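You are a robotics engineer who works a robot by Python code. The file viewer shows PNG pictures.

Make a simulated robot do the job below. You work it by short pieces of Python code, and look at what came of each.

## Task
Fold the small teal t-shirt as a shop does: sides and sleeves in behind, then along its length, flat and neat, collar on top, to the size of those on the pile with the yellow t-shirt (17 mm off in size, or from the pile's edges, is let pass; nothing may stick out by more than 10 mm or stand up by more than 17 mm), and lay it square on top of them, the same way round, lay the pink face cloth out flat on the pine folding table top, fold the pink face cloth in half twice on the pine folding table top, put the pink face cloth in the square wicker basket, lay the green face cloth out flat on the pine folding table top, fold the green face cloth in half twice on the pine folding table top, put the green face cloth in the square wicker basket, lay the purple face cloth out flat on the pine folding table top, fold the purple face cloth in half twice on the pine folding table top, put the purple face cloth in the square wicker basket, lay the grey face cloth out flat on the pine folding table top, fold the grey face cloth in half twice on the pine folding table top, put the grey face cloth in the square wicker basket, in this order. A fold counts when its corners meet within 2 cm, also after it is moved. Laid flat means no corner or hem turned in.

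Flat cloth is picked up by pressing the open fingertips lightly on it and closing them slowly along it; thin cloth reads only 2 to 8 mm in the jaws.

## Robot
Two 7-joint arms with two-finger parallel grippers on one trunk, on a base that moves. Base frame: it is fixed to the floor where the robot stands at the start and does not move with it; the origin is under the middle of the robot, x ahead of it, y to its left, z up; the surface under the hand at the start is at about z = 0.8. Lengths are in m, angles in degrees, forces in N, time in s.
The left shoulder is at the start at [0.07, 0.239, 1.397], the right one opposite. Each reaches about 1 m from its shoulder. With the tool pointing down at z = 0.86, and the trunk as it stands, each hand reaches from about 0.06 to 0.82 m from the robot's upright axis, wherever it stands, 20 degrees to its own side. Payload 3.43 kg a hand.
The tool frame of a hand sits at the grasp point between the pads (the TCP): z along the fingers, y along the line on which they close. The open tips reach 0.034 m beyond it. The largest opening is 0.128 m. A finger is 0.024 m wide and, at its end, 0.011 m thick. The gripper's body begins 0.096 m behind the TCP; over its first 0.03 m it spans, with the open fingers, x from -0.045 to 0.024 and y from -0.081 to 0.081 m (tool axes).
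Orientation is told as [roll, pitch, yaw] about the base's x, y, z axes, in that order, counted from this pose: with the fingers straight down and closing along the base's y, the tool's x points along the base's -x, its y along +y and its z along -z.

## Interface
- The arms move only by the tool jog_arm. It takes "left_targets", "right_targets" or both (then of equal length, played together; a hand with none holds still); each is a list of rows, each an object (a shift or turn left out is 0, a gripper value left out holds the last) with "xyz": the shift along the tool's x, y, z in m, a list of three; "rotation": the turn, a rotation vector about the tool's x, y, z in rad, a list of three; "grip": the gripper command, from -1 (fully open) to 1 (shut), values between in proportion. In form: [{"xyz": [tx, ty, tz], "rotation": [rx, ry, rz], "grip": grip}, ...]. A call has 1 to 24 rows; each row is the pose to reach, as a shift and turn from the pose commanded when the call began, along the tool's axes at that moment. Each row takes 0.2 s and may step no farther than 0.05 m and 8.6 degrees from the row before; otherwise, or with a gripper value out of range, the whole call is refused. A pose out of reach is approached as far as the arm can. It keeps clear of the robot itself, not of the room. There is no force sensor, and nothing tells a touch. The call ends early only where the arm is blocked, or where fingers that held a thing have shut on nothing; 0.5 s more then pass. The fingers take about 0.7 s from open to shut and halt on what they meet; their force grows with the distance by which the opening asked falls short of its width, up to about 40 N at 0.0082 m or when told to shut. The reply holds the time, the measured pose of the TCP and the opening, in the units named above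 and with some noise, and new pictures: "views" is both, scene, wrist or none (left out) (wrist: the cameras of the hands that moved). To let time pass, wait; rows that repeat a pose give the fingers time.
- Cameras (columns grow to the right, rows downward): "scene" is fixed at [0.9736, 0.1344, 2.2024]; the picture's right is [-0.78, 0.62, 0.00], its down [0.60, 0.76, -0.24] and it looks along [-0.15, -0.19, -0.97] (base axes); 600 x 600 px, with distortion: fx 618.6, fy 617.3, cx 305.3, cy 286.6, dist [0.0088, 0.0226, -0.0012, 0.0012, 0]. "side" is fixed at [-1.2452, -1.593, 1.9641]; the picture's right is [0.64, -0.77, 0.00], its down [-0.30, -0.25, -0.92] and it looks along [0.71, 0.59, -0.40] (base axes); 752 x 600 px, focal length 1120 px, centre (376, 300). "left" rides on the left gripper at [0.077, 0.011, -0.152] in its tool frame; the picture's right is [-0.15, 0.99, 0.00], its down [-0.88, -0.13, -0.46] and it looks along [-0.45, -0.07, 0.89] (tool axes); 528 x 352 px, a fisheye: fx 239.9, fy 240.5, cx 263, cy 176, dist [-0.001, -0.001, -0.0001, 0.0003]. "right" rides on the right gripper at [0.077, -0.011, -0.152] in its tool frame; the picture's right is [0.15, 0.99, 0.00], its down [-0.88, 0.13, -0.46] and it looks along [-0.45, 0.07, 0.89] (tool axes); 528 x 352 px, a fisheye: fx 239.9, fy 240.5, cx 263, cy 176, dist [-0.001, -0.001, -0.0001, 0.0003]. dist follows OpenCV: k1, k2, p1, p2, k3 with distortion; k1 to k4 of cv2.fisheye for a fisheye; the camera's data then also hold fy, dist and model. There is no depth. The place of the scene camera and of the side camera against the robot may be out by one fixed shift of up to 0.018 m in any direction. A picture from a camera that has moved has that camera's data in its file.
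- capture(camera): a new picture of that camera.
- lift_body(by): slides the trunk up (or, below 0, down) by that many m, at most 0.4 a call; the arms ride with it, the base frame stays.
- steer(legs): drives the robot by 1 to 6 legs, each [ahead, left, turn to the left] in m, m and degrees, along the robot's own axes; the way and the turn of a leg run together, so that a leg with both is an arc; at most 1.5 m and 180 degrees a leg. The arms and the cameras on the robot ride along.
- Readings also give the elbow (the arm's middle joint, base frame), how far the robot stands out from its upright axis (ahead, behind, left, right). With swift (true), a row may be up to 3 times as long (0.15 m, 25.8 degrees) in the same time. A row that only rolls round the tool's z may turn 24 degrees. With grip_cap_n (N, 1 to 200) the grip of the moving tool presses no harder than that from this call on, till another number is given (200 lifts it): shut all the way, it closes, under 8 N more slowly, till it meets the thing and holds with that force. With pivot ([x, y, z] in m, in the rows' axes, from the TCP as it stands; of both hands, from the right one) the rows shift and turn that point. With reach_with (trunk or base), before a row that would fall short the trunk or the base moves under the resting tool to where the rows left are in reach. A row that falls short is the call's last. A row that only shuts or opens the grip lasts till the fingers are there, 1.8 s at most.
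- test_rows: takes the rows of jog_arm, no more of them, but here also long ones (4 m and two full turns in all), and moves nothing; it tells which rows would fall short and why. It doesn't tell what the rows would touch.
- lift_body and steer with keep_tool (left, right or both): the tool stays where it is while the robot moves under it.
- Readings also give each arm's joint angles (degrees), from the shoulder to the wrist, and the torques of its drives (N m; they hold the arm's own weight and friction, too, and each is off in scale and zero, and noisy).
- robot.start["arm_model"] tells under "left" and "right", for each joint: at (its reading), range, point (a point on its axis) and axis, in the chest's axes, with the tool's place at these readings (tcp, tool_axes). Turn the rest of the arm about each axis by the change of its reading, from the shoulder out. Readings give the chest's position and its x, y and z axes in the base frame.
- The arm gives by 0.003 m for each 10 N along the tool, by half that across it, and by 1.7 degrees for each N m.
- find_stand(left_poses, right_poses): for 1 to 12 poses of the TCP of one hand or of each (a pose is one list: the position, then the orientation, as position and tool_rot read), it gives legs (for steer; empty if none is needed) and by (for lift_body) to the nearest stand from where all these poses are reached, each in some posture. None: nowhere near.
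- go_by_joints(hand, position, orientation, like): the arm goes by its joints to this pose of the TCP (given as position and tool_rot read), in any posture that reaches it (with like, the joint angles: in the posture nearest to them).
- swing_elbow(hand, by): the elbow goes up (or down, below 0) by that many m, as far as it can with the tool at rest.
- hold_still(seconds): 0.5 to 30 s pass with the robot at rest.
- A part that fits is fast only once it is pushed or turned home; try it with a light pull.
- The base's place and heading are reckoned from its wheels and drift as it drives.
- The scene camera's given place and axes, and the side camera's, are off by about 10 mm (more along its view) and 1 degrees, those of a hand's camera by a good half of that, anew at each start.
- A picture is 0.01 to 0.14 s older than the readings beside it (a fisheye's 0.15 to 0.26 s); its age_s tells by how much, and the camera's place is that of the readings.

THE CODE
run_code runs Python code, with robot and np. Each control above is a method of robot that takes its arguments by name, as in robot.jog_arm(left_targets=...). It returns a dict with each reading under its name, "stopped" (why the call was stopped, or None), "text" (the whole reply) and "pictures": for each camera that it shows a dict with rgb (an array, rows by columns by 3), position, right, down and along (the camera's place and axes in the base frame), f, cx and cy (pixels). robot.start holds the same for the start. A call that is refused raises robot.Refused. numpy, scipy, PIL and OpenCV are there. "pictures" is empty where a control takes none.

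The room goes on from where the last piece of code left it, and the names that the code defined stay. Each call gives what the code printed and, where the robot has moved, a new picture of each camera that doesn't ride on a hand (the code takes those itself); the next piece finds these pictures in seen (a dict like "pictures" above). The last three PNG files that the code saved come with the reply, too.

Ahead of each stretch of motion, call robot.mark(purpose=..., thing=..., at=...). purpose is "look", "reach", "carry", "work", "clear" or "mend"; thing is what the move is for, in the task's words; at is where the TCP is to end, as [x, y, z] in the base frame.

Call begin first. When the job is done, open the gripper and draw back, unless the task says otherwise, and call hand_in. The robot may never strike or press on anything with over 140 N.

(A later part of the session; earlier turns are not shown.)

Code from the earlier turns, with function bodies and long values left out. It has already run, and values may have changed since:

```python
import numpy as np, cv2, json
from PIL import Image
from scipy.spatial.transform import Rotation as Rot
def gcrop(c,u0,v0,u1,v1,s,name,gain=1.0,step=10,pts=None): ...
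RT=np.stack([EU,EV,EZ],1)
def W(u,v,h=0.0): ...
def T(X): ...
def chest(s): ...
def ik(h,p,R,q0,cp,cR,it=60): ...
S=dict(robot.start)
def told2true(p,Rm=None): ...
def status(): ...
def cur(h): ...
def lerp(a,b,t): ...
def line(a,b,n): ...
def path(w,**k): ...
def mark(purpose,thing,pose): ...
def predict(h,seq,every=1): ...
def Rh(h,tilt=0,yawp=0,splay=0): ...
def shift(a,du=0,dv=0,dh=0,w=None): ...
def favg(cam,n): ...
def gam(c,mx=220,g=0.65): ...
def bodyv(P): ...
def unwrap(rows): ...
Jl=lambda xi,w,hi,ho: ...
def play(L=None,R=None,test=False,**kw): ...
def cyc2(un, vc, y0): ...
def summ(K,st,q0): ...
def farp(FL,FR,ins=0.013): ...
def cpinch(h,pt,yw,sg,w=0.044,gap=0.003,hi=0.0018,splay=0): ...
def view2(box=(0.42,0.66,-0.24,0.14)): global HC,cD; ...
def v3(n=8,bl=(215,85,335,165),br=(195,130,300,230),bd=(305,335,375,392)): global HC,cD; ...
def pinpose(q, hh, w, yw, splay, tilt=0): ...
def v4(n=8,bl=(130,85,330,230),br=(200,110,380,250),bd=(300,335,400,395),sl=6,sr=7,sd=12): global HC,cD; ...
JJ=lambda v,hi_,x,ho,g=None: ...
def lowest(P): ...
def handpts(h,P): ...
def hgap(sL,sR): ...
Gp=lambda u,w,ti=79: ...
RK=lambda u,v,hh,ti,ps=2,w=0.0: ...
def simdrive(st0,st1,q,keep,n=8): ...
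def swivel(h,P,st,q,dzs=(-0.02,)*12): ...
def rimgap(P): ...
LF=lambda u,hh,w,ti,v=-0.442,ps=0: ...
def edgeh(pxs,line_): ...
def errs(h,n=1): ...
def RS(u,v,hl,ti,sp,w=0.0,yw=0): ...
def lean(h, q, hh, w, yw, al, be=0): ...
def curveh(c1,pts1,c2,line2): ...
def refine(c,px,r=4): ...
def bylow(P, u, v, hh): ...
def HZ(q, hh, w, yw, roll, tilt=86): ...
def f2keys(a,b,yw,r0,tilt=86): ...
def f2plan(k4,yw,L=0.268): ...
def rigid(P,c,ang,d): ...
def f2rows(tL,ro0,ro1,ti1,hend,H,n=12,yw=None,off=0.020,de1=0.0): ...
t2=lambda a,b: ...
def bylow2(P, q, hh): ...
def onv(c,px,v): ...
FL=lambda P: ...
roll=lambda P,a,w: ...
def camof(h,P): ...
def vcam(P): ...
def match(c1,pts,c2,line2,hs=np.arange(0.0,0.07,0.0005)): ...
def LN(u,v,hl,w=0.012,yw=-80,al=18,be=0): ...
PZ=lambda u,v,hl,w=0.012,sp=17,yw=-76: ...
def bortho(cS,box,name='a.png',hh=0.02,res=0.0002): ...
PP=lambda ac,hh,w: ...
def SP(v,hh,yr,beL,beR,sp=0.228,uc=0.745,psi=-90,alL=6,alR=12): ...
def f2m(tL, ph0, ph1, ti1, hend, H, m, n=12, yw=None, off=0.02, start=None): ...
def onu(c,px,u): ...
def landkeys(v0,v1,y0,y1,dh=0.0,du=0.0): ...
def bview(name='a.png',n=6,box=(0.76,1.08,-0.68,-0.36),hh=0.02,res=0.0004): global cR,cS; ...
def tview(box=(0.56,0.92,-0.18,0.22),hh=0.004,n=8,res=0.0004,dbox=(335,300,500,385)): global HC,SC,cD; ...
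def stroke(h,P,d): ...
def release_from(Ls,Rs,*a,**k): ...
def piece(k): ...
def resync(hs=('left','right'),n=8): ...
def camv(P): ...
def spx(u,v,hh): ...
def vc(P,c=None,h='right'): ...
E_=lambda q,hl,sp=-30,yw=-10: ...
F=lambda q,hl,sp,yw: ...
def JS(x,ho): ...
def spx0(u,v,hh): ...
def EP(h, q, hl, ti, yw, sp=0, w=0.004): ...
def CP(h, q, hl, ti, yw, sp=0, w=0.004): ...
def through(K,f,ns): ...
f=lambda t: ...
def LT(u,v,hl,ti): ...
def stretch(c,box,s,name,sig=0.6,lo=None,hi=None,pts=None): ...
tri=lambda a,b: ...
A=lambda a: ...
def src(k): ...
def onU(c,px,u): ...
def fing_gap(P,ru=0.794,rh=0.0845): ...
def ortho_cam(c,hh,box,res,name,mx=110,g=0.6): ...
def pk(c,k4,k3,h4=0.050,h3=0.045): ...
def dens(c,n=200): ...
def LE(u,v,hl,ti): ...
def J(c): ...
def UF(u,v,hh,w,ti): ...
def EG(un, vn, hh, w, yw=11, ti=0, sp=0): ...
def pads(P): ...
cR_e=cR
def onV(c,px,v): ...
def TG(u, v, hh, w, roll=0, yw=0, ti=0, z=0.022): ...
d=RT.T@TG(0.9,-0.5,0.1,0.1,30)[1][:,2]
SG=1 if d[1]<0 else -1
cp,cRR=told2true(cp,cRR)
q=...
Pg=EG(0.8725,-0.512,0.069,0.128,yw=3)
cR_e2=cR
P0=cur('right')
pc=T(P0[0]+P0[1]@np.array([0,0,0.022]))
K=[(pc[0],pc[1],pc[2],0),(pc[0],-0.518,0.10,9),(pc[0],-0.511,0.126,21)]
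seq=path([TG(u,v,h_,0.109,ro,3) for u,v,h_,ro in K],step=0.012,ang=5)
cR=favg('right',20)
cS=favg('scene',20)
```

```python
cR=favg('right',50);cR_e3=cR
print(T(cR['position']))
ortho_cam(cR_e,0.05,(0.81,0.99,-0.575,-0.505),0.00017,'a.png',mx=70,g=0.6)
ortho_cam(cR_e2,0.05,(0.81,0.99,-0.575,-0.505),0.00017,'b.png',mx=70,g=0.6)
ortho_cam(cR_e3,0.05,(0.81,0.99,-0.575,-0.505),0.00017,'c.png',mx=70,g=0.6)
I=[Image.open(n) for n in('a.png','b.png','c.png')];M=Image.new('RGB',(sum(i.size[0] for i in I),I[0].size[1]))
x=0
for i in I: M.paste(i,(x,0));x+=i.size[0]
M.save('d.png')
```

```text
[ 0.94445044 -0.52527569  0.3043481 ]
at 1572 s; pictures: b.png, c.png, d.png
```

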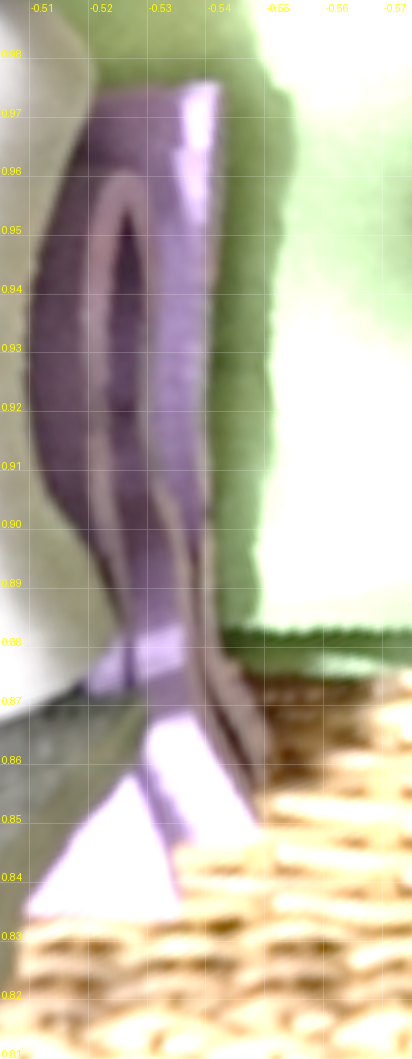

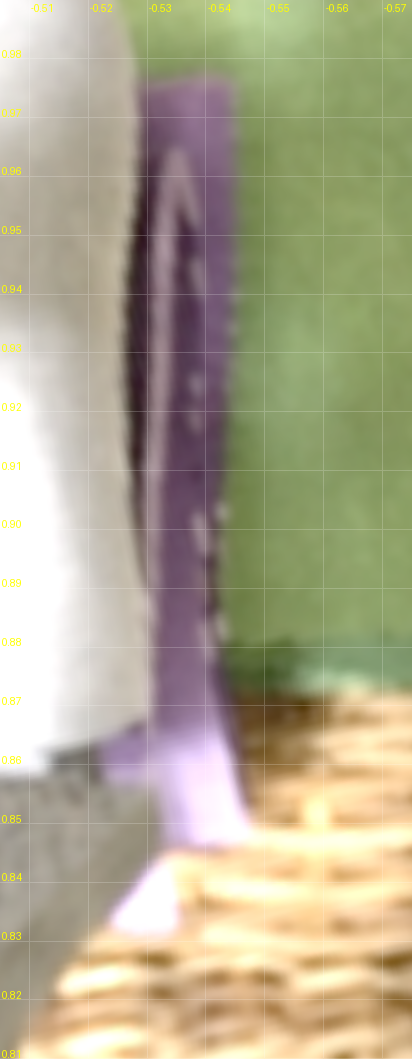

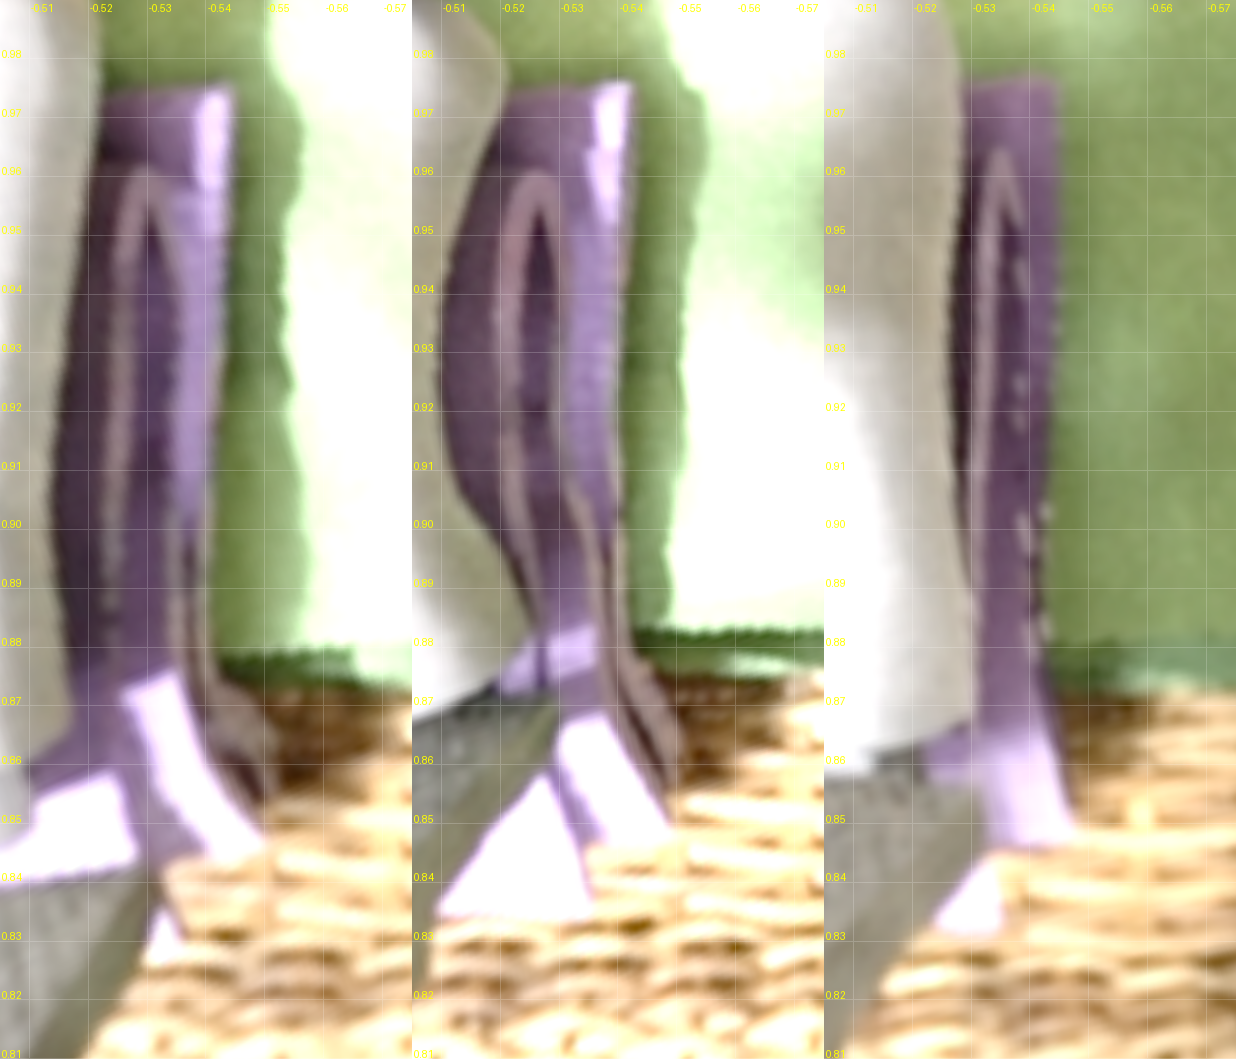

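```python
def XP(u,vl,hl,w,ti,yw=-90):
    # jaws closing along v; pose by the left finger's inner tip edge
    R=Rh('right',ti,yw,0);P=(W(0.9,-0.5,0.1),R,w);c=max((T(P[0]+R@np.array([0,y*w/2,0.034])) for y in(-1,1)),key=lambda t:t[1])
    return shift(P,u-c[0],vl-c[1],hl-c[2])
def tips2(P): return [T(P[0]+P[1]@np.array([0,y*P[2]/2,0.034])).round(4).tolist() for y in(1,-1)]
Ph=XP(0.925,-0.492,0.128,0.052,-12);print(tips2(Ph))
P0=cur('right');mid=lerp(P0,Ph,0.5)
seq=path([P0,shift(P0,dh=0.022),shift(mid,dh=0.035),shift(Ph,dh=0.016),Ph],step=0.03,ang=7.5)
print(len(seq),[round(float(lowest(P)[2]),3) for P in seq],min(min(T(x)[1] for x in handpts('right',P)) for P in seq).round(3))
tail=[XP(0.925,-0.492,0.078,0.052,-12),XP(0.925,-0.492,0.078,0.011,-10),XP(0.915,-0.47,0.21,0.011,-5),XP(0.80,-0.10,0.16,0.011,0),XP(0.785,-0.14,0.018,0.011,-10)]
E=predict('right',seq+tail);r=play(R=seq+tail,test=True)
```

```text
[[0.925, -0.492, 0.128], [0.925, -0.5429, 0.1172]]
15 [0.125, 0.133, 0.137, 0.14, 0.143, 0.145, 0.146, 0.145, 0.144, 0.142, 0.14, 0.137, 0.133, 0.127, 0.115] -0.63
right elbow v range -0.46 -0.35 h min 0.26 end [ 0.52 -0.4   0.26] q [32, 20, -45, 87, 43, -91, 42] res 0.0002
test 20 rows: every row is in reach
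at 1572 s; pictures: scene, side
```

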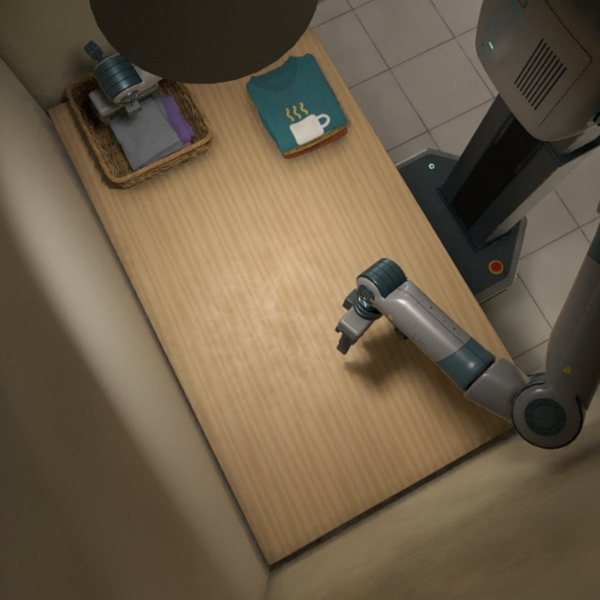

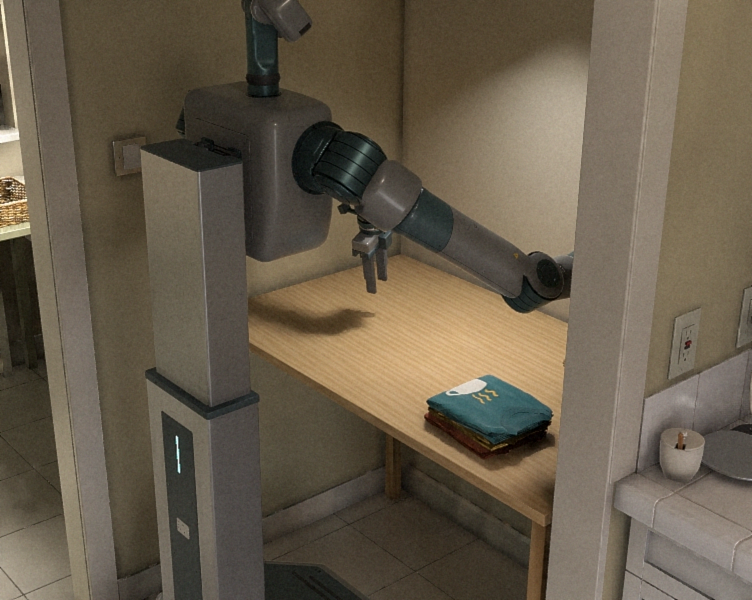

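```python
import inspect
status()
print(len(seq))
```

```text
left tcp [0.7434 0.1899 0.132 ] err [ 0.5 -1.1 -0.2] ori [-70.4   9.1 -13.6] w 0.0458 elbow [0.58 0.46 0.44] q [63, 42, -94, 115, 46, -85, 9]
right tcp [ 0.9351 -0.5032  0.1464] err [-0.  -0.  -0.1] ori [ 93.3 -20.8  -1.2] w 0.1087 elbow [ 0.59 -0.45  0.35] q [47, 26, -29, 60, 17, -99, -87]
t 1571.9 stopped None chest z 1.396
15
at 1572 s; pictures: none, as the robot has not moved
```

```python
bview('a.png')
for i,P in enumerate(seq): print(i,T(P[0]).round(3),tips2(P),round(P[2],3))
```

```text
0 [ 0.935 -0.503  0.161] [[0.8813, -0.5174, 0.129], [0.9897, -0.5133, 0.1291]] 0.108
1 [ 0.934 -0.505  0.17 ] [[0.8817, -0.5114, 0.1369], [0.9855, -0.5203, 0.1379]] 0.104
2 [ 0.934 -0.507  0.174] [[0.883, -0.5059, 0.1406], [0.9808, -0.5265, 0.1418]] 0.1
3 [ 0.933 -0.508  0.177] [[0.8851, -0.5009, 0.1434], [0.9756, -0.532, 0.1445]] 0.096
4 [ 0.932 -0.51   0.179] [[0.8878, -0.4966, 0.1458], [0.97, -0.5366, 0.1463]] 0.091
5 [ 0.931 -0.511  0.181] [[0.8911, -0.4929, 0.1477], [0.9643, -0.5403, 0.1474]] 0.087
6 [ 0.93  -0.513  0.182] [[0.8949, -0.49, 0.1491], [0.9584, -0.5432, 0.1477]] 0.083
7 [ 0.93  -0.515  0.182] [[0.899, -0.4879, 0.1499], [0.9527, -0.5453, 0.1472]] 0.079
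8 [ 0.929 -0.516  0.182] [[0.9033, -0.4866, 0.1501], [0.9471, -0.5465, 0.146]] 0.074
9 [ 0.928 -0.518  0.181] [[0.9077, -0.4861, 0.1496], [0.9419, -0.547, 0.1441]] 0.07
10 [ 0.927 -0.519  0.179] [[0.9121, -0.4863, 0.1486], [0.937, -0.5469, 0.1416]] 0.066
11 [ 0.927 -0.521  0.176] [[0.9163, -0.4873, 0.147], [0.9327, -0.5461, 0.1386]] 0.062
12 [ 0.926 -0.522  0.173] [[0.9204, -0.489, 0.1446], [0.9289, -0.5449, 0.135]] 0.057
13 [ 0.925 -0.524  0.168] [[0.9241, -0.4913, 0.1398], [0.9257, -0.5433, 0.1292]] 0.053
14 [ 0.925 -0.525  0.156] [[0.925, -0.492, 0.128], [0.925, -0.5429, 0.1172]] 0.052
at 1572 s; pictures: a.png, h.png
```

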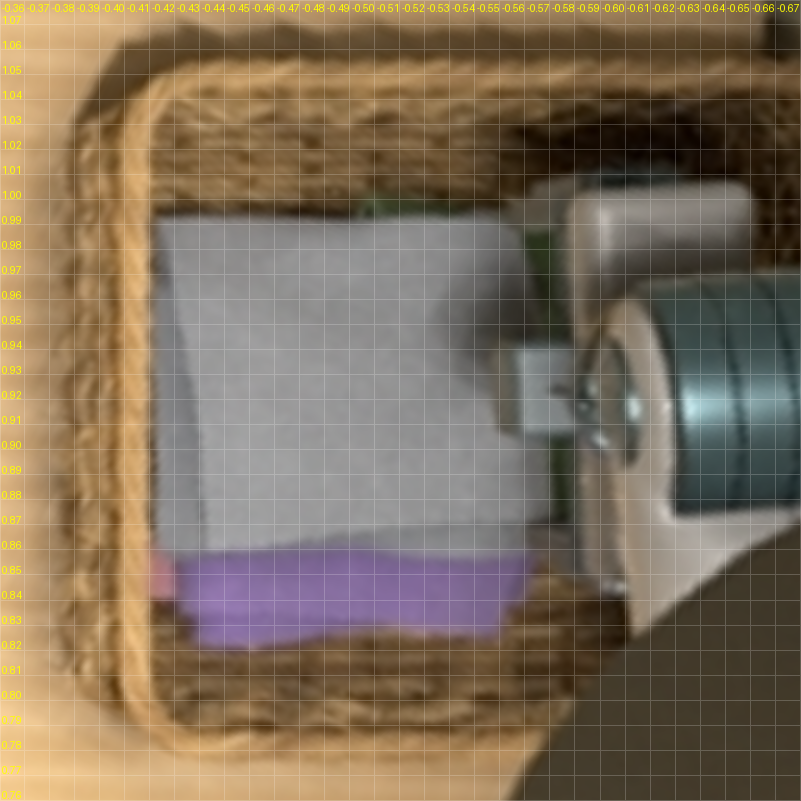

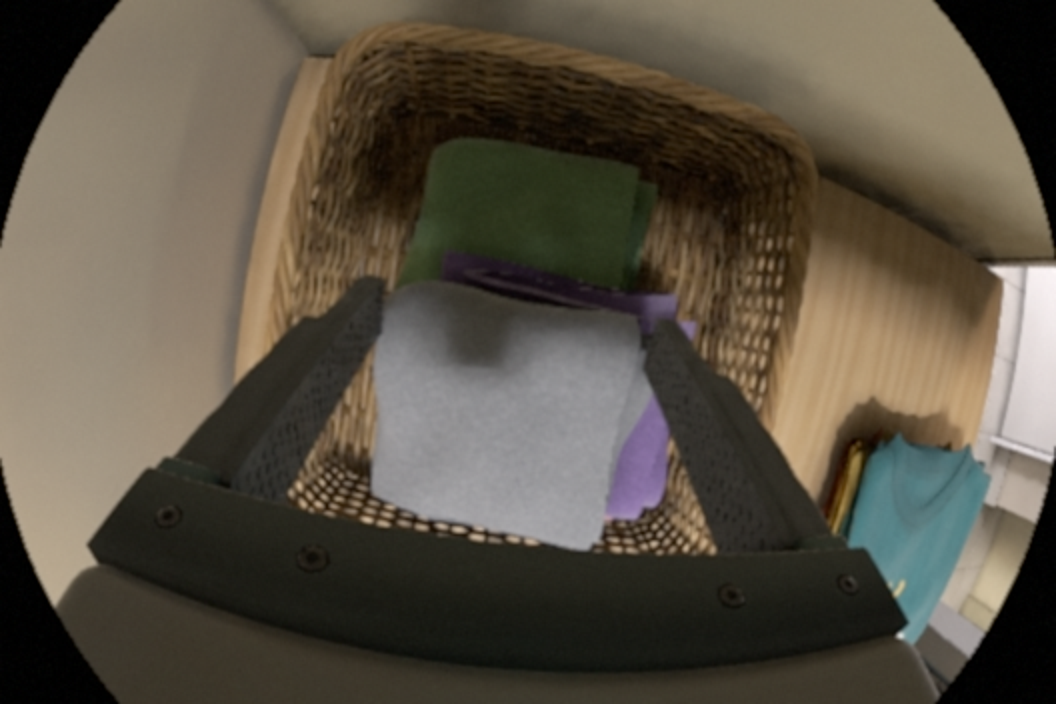

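```python
mark('mend','grey face cloth',XP(0.925,-0.492,0.078,0.052,-12))
r=play(R=seq);status()
cR=favg('right',5);Image.fromarray(gam(cR,200,0.7)['rgb']).resize((1056,704),Image.BICUBIC).save('h.png')
print(T(cR['position']).round(3))
```

```text
left tcp [0.7435 0.1898 0.132 ] err [ 0.6 -1.2 -0.2] ori [-70.4   9.1 -13.6] w 0.0458 elbow [0.57 0.46 0.44] q [63, 42, -94, 115, 46, -85, 9]
right tcp [ 0.9254 -0.5251  0.1554] err [ 0.4 -0.6 -0.5] ori [-0.2 12.   0.2] w 0.0531 elbow [ 0.61 -0.45  0.38] q [51, 24, 6, 44, 22, -102, -18]
t 1575.9 stopped None chest z 1.396
[ 0.85  -0.563  0.291]
at 1576 s; pictures: scene, side, h.png
```

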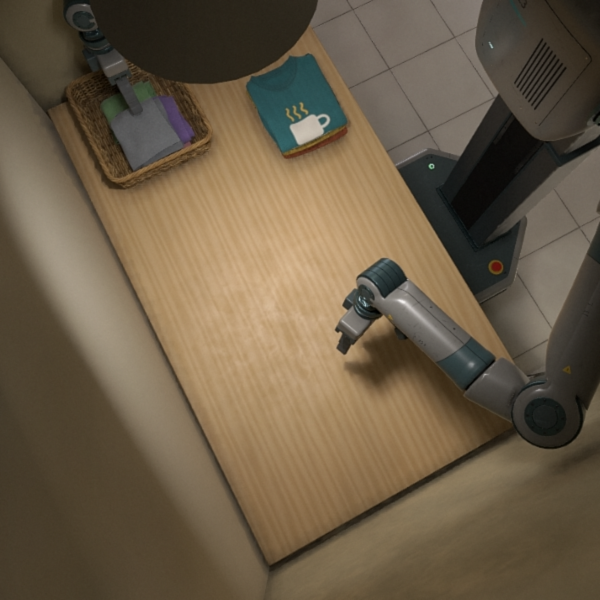

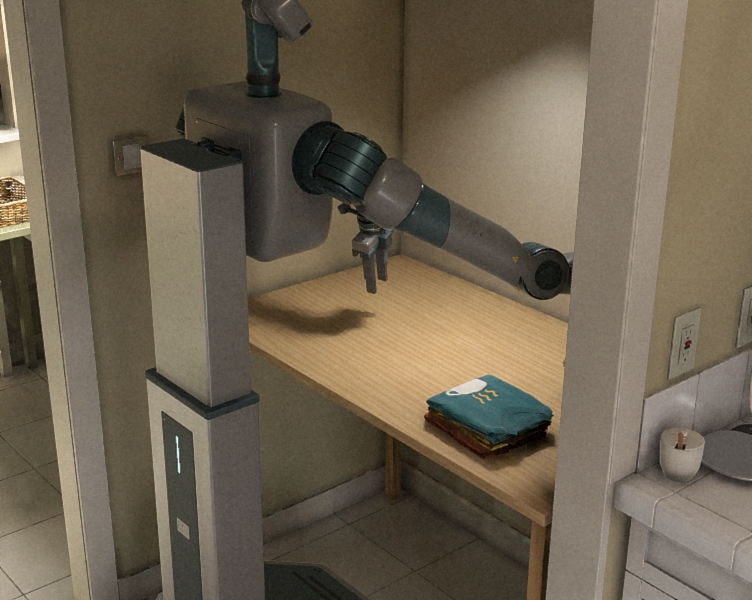

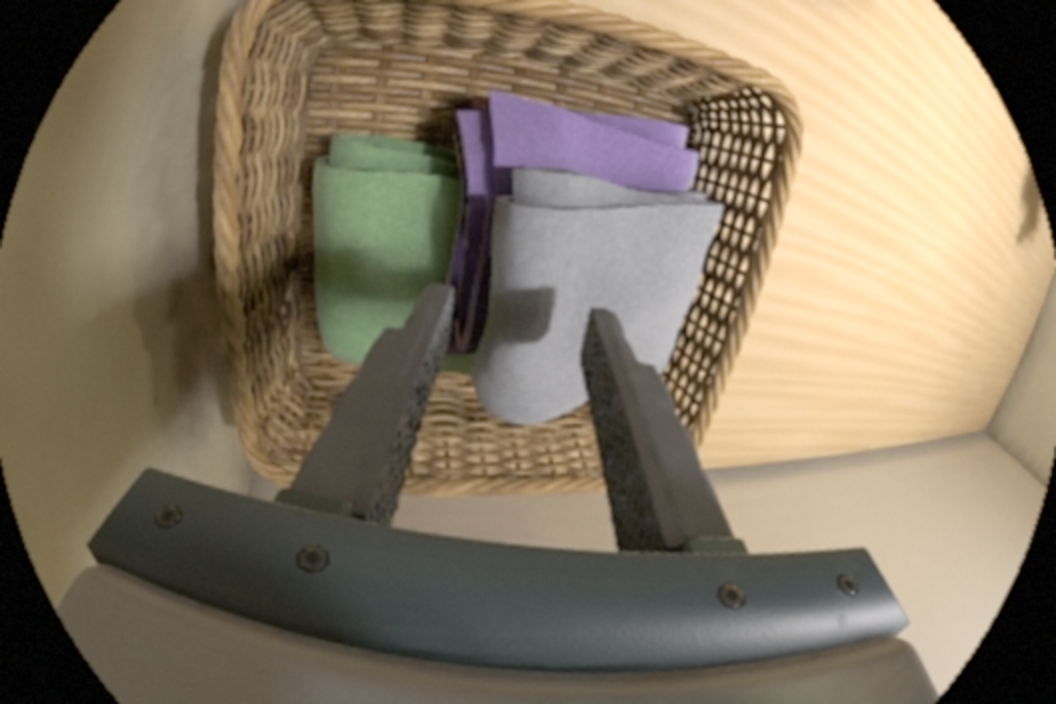

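```python
cRa=cR
ortho_cam(cR,0.07,(0.80,1.02,-0.62,-0.38),0.00025,'a.png',200,0.7)
```

```text
at 1576 s; pictures: a.png
```

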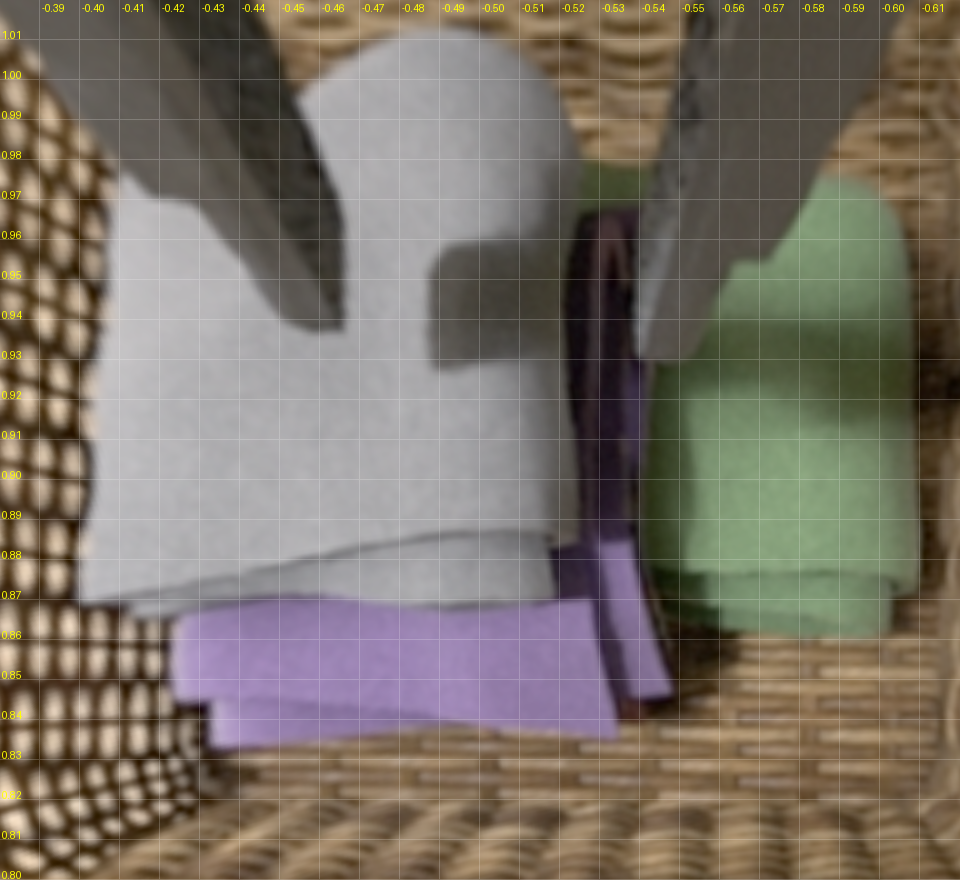

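```python
Pd=XP(0.925,-0.492,0.078,0.052,-12);print(tips2(Pd),fing_gap(Pd))
P0=cur('right')
seq=[lerp(P0,Pd,s) for s in(0.25,0.55,0.78,0.92,1.0)]
r=play(R=seq);status()
cR=favg('right',5);Image.fromarray(gam(cR,200,0.7)['rgb']).resize((1056,704),Image.BICUBIC).save('h.png')
ortho_cam(cR,0.07,(0.80,1.02,-0.62,-0.38),0.00025,'a.png',200,0.7)
```

```text
[[0.925, -0.492, 0.078], [0.925, -0.5429, 0.0672]] 0.124
left tcp [0.7433 0.19   0.132 ] err [ 0.5 -1.  -0.2] ori [-70.4   9.1 -13.6] w 0.0458 elbow [0.58 0.46 0.44] q [63, 42, -94, 115, 46, -85, 9]
right tcp [ 0.9254 -0.5252  0.1055] err [ 0.4 -0.7 -0.4] ori [-0.  12.   0.2] w 0.0531 elbow [ 0.61 -0.45  0.38] q [51, 23, 5, 35, 21, -93, -21]
t 1578.0 stopped None chest z 1.396
at 1578 s; pictures: scene, side, h.png, a.png
```

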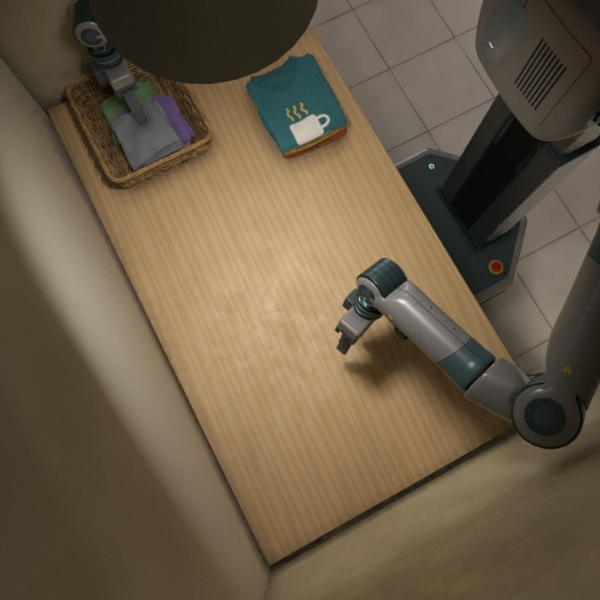

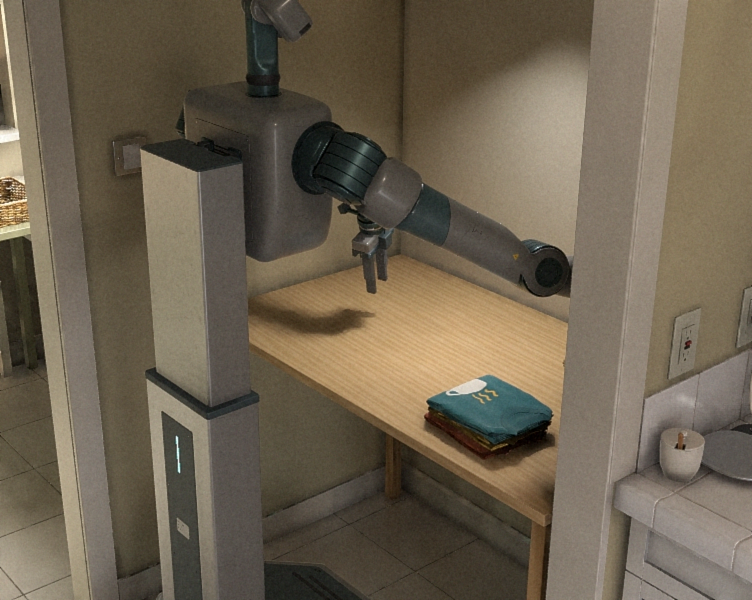

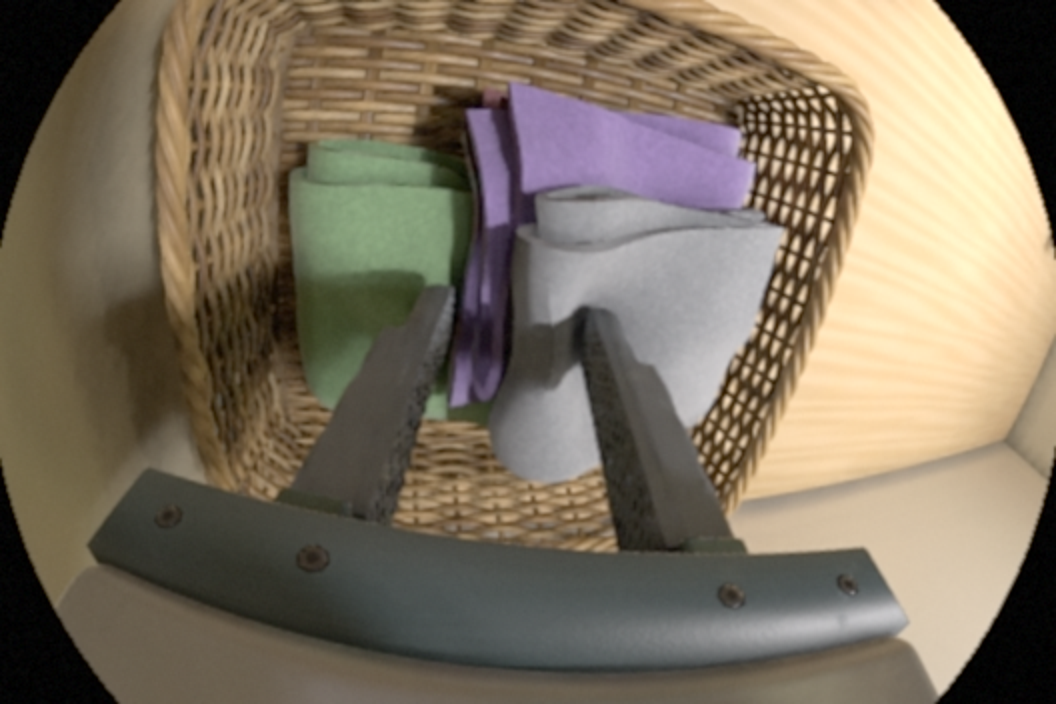

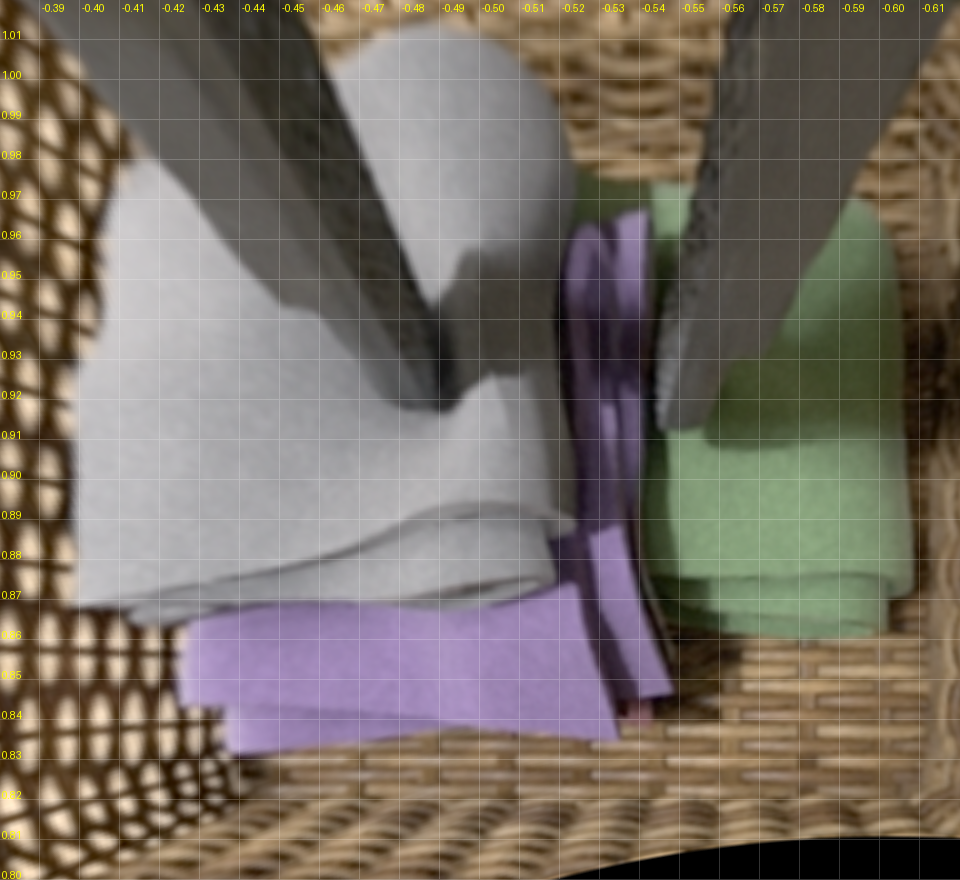

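```python
seq=[XP(0.925,-0.492,0.074,0.052,-12)]+[XP(0.925,-0.492,0.074,w,-12) for w in(0.046,0.040,0.034,0.028,0.022,0.016)]
Pl=XP(0.925,-0.492,0.074,0.011,-12)
seq+=[(Pl[0],Pl[1],0.0)]*2
for P in seq: print(tips2(P))
r=play(R=seq);status()
cR=favg('right',5);Image.fromarray(gam(cR,200,0.7)['rgb']).resize((1056,704),Image.BICUBIC).save('h.png')
ortho_cam(cR,0.07,(0.80,1.02,-0.62,-0.38),0.00025,'a.png',200,0.7)
```

```text
[[0.925, -0.492, 0.074], [0.925, -0.5429, 0.0632]]
[[0.925, -0.492, 0.074], [0.925, -0.537, 0.0644]]
[[0.925, -0.492, 0.074], [0.925, -0.5311, 0.0657]]
[[0.925, -0.492, 0.074], [0.925, -0.5253, 0.0669]]
[[0.925, -0.492, 0.074], [0.925, -0.5194, 0.0682]]
[[0.925, -0.492, 0.074], [0.925, -0.5135, 0.0694]]
[[0.925, -0.492, 0.074], [0.925, -0.5077, 0.0707]]
[[0.925, -0.4974, 0.0729], [0.925, -0.4974, 0.0729]]
[[0.925, -0.4974, 0.0729], [0.925, -0.4974, 0.0729]]
left tcp [0.7433 0.19   0.132 ] err [ 0.5 -1.  -0.2] ori [-70.4   9.1 -13.6] w 0.0458 elbow [0.58 0.46 0.44] q [63, 42, -94, 115, 46, -85, 9]
right tcp [ 0.9246 -0.5053  0.1074] err [-0.4 -0.9  1.3] ori [-0.  11.7 -0.1] w 0.0148 elbow [ 0.6  -0.44  0.36] q [49, 22, 5, 41, 21, -96, -18]
t 1580.3 stopped None chest z 1.396
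at 1584 s; pictures: scene, side, h.png, a.png
```

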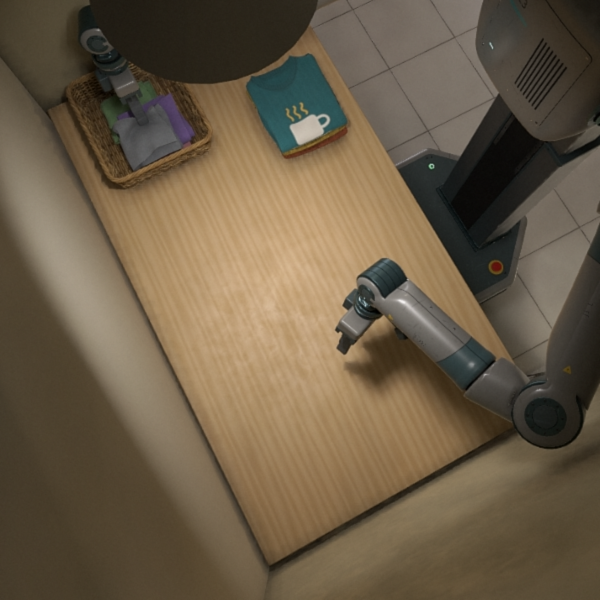

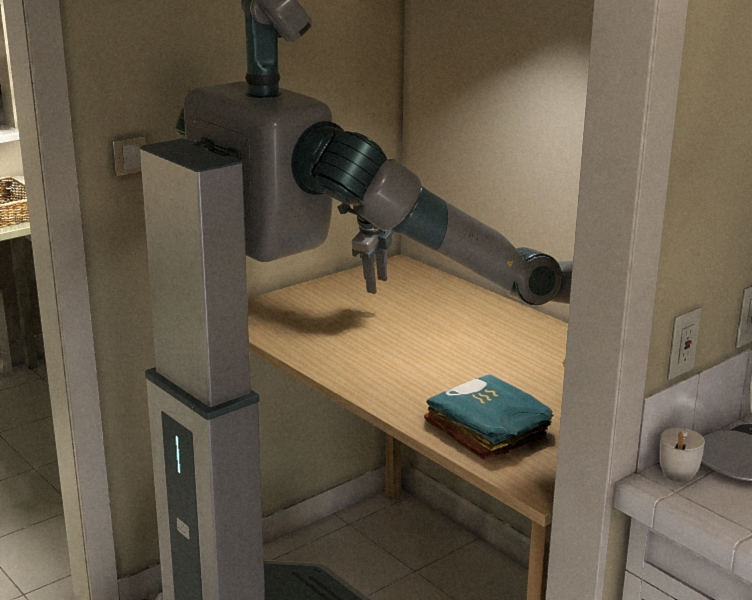

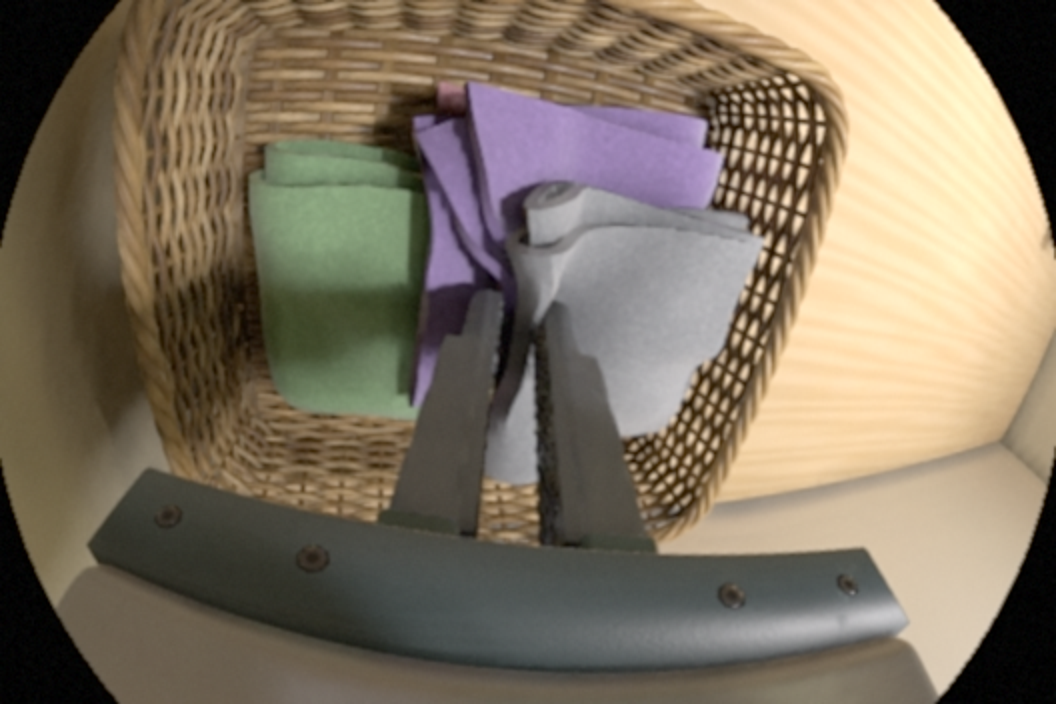

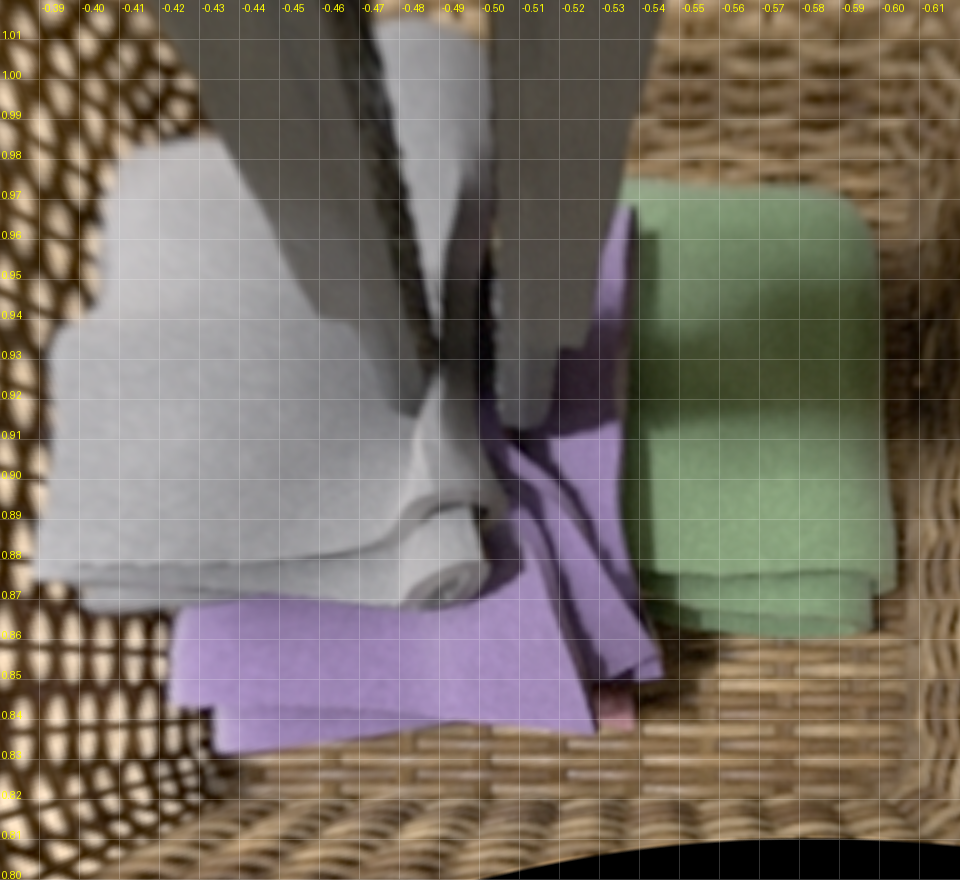

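```python
cRb=favg('right',8)
gcrop(gam(cRb,150,0.6),190,30,330,250,6,'a.png',step=0)
cS=favg('scene',8);bortho(cS,(0.80,1.04,-0.64,-0.38),'b.png',0.06,0.0003)
```

```text
at 1597 s; pictures: a.png, b.png
```

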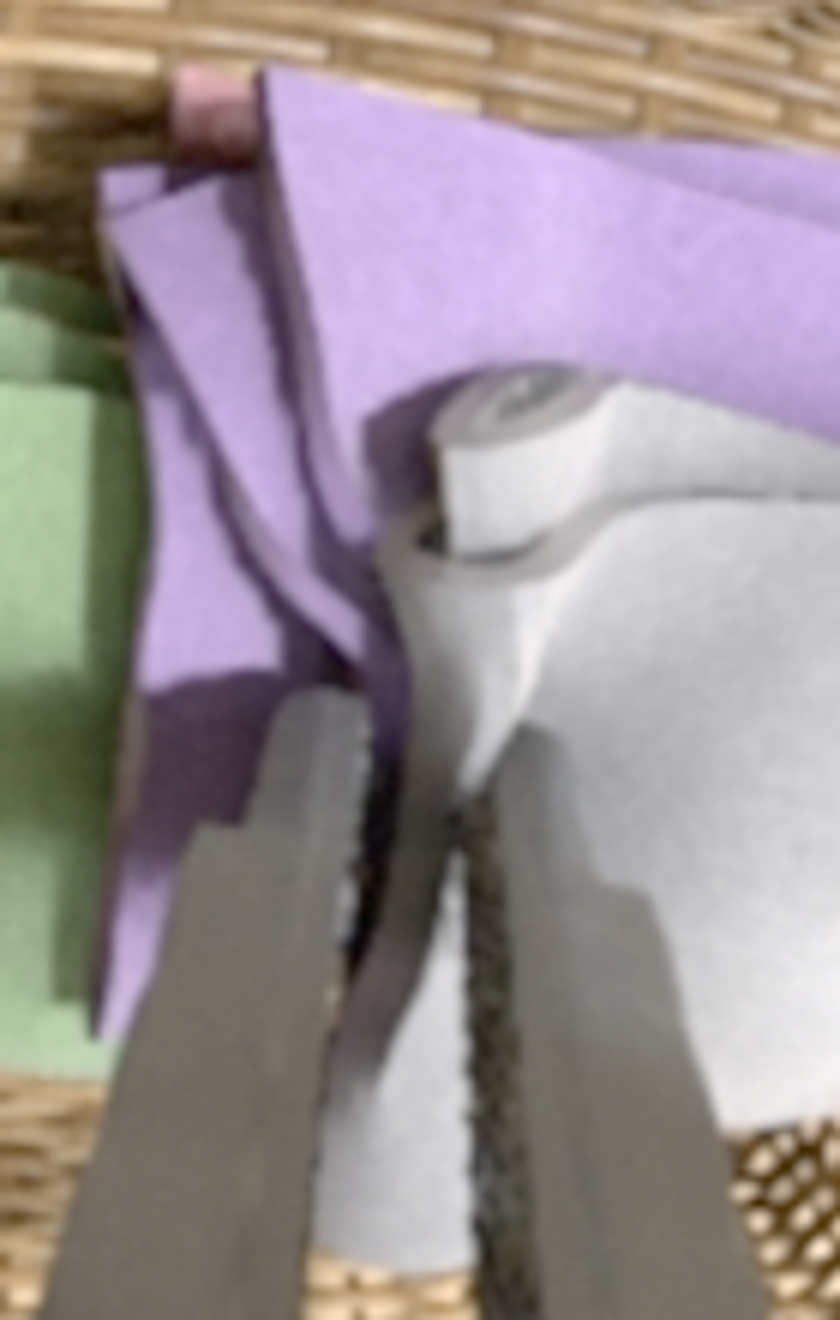

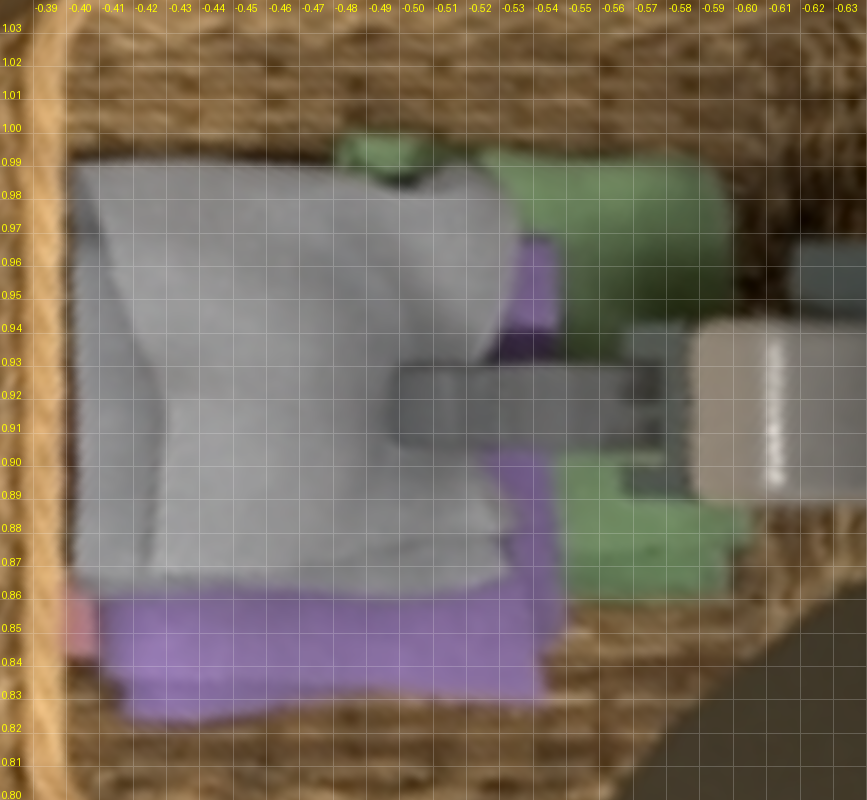

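```python
P0=cur('right');P1=shift(P0,0.003,-0.018,0.012)
mark('mend','purple face cloth',P1)
r=play(R=line(P0,P1,4));status()
cR=favg('right',6);Image.fromarray(gam(cR,200,0.7)['rgb']).resize((1056,704),Image.BICUBIC).save('h.png')
gcrop(gam(cR,150,0.6),190,30,350,250,5,'a.png',step=0)
cS=favg('scene',6);bortho(cS,(0.80,1.04,-0.64,-0.38),'b.png',0.06,0.0003)
```

```text
left tcp [0.7434 0.1899 0.1321] err [ 0.5 -1.1 -0.1] ori [-70.4   9.1 -13.6] w 0.0458 elbow [0.58 0.46 0.44] q [63, 42, -94, 115, 46, -85, 9]
right tcp [ 0.9271 -0.5224  0.1174] err [-0.9  0.  -0.7] ori [-0.  12.2 -0.2] w 0.0145 elbow [ 0.61 -0.45  0.38] q [51, 23, 6, 38, 21, -95, -20]
t 1598.6 stopped None chest z 1.396
at 1607 s; pictures: scene, side, h.png, a.png, b.png
```

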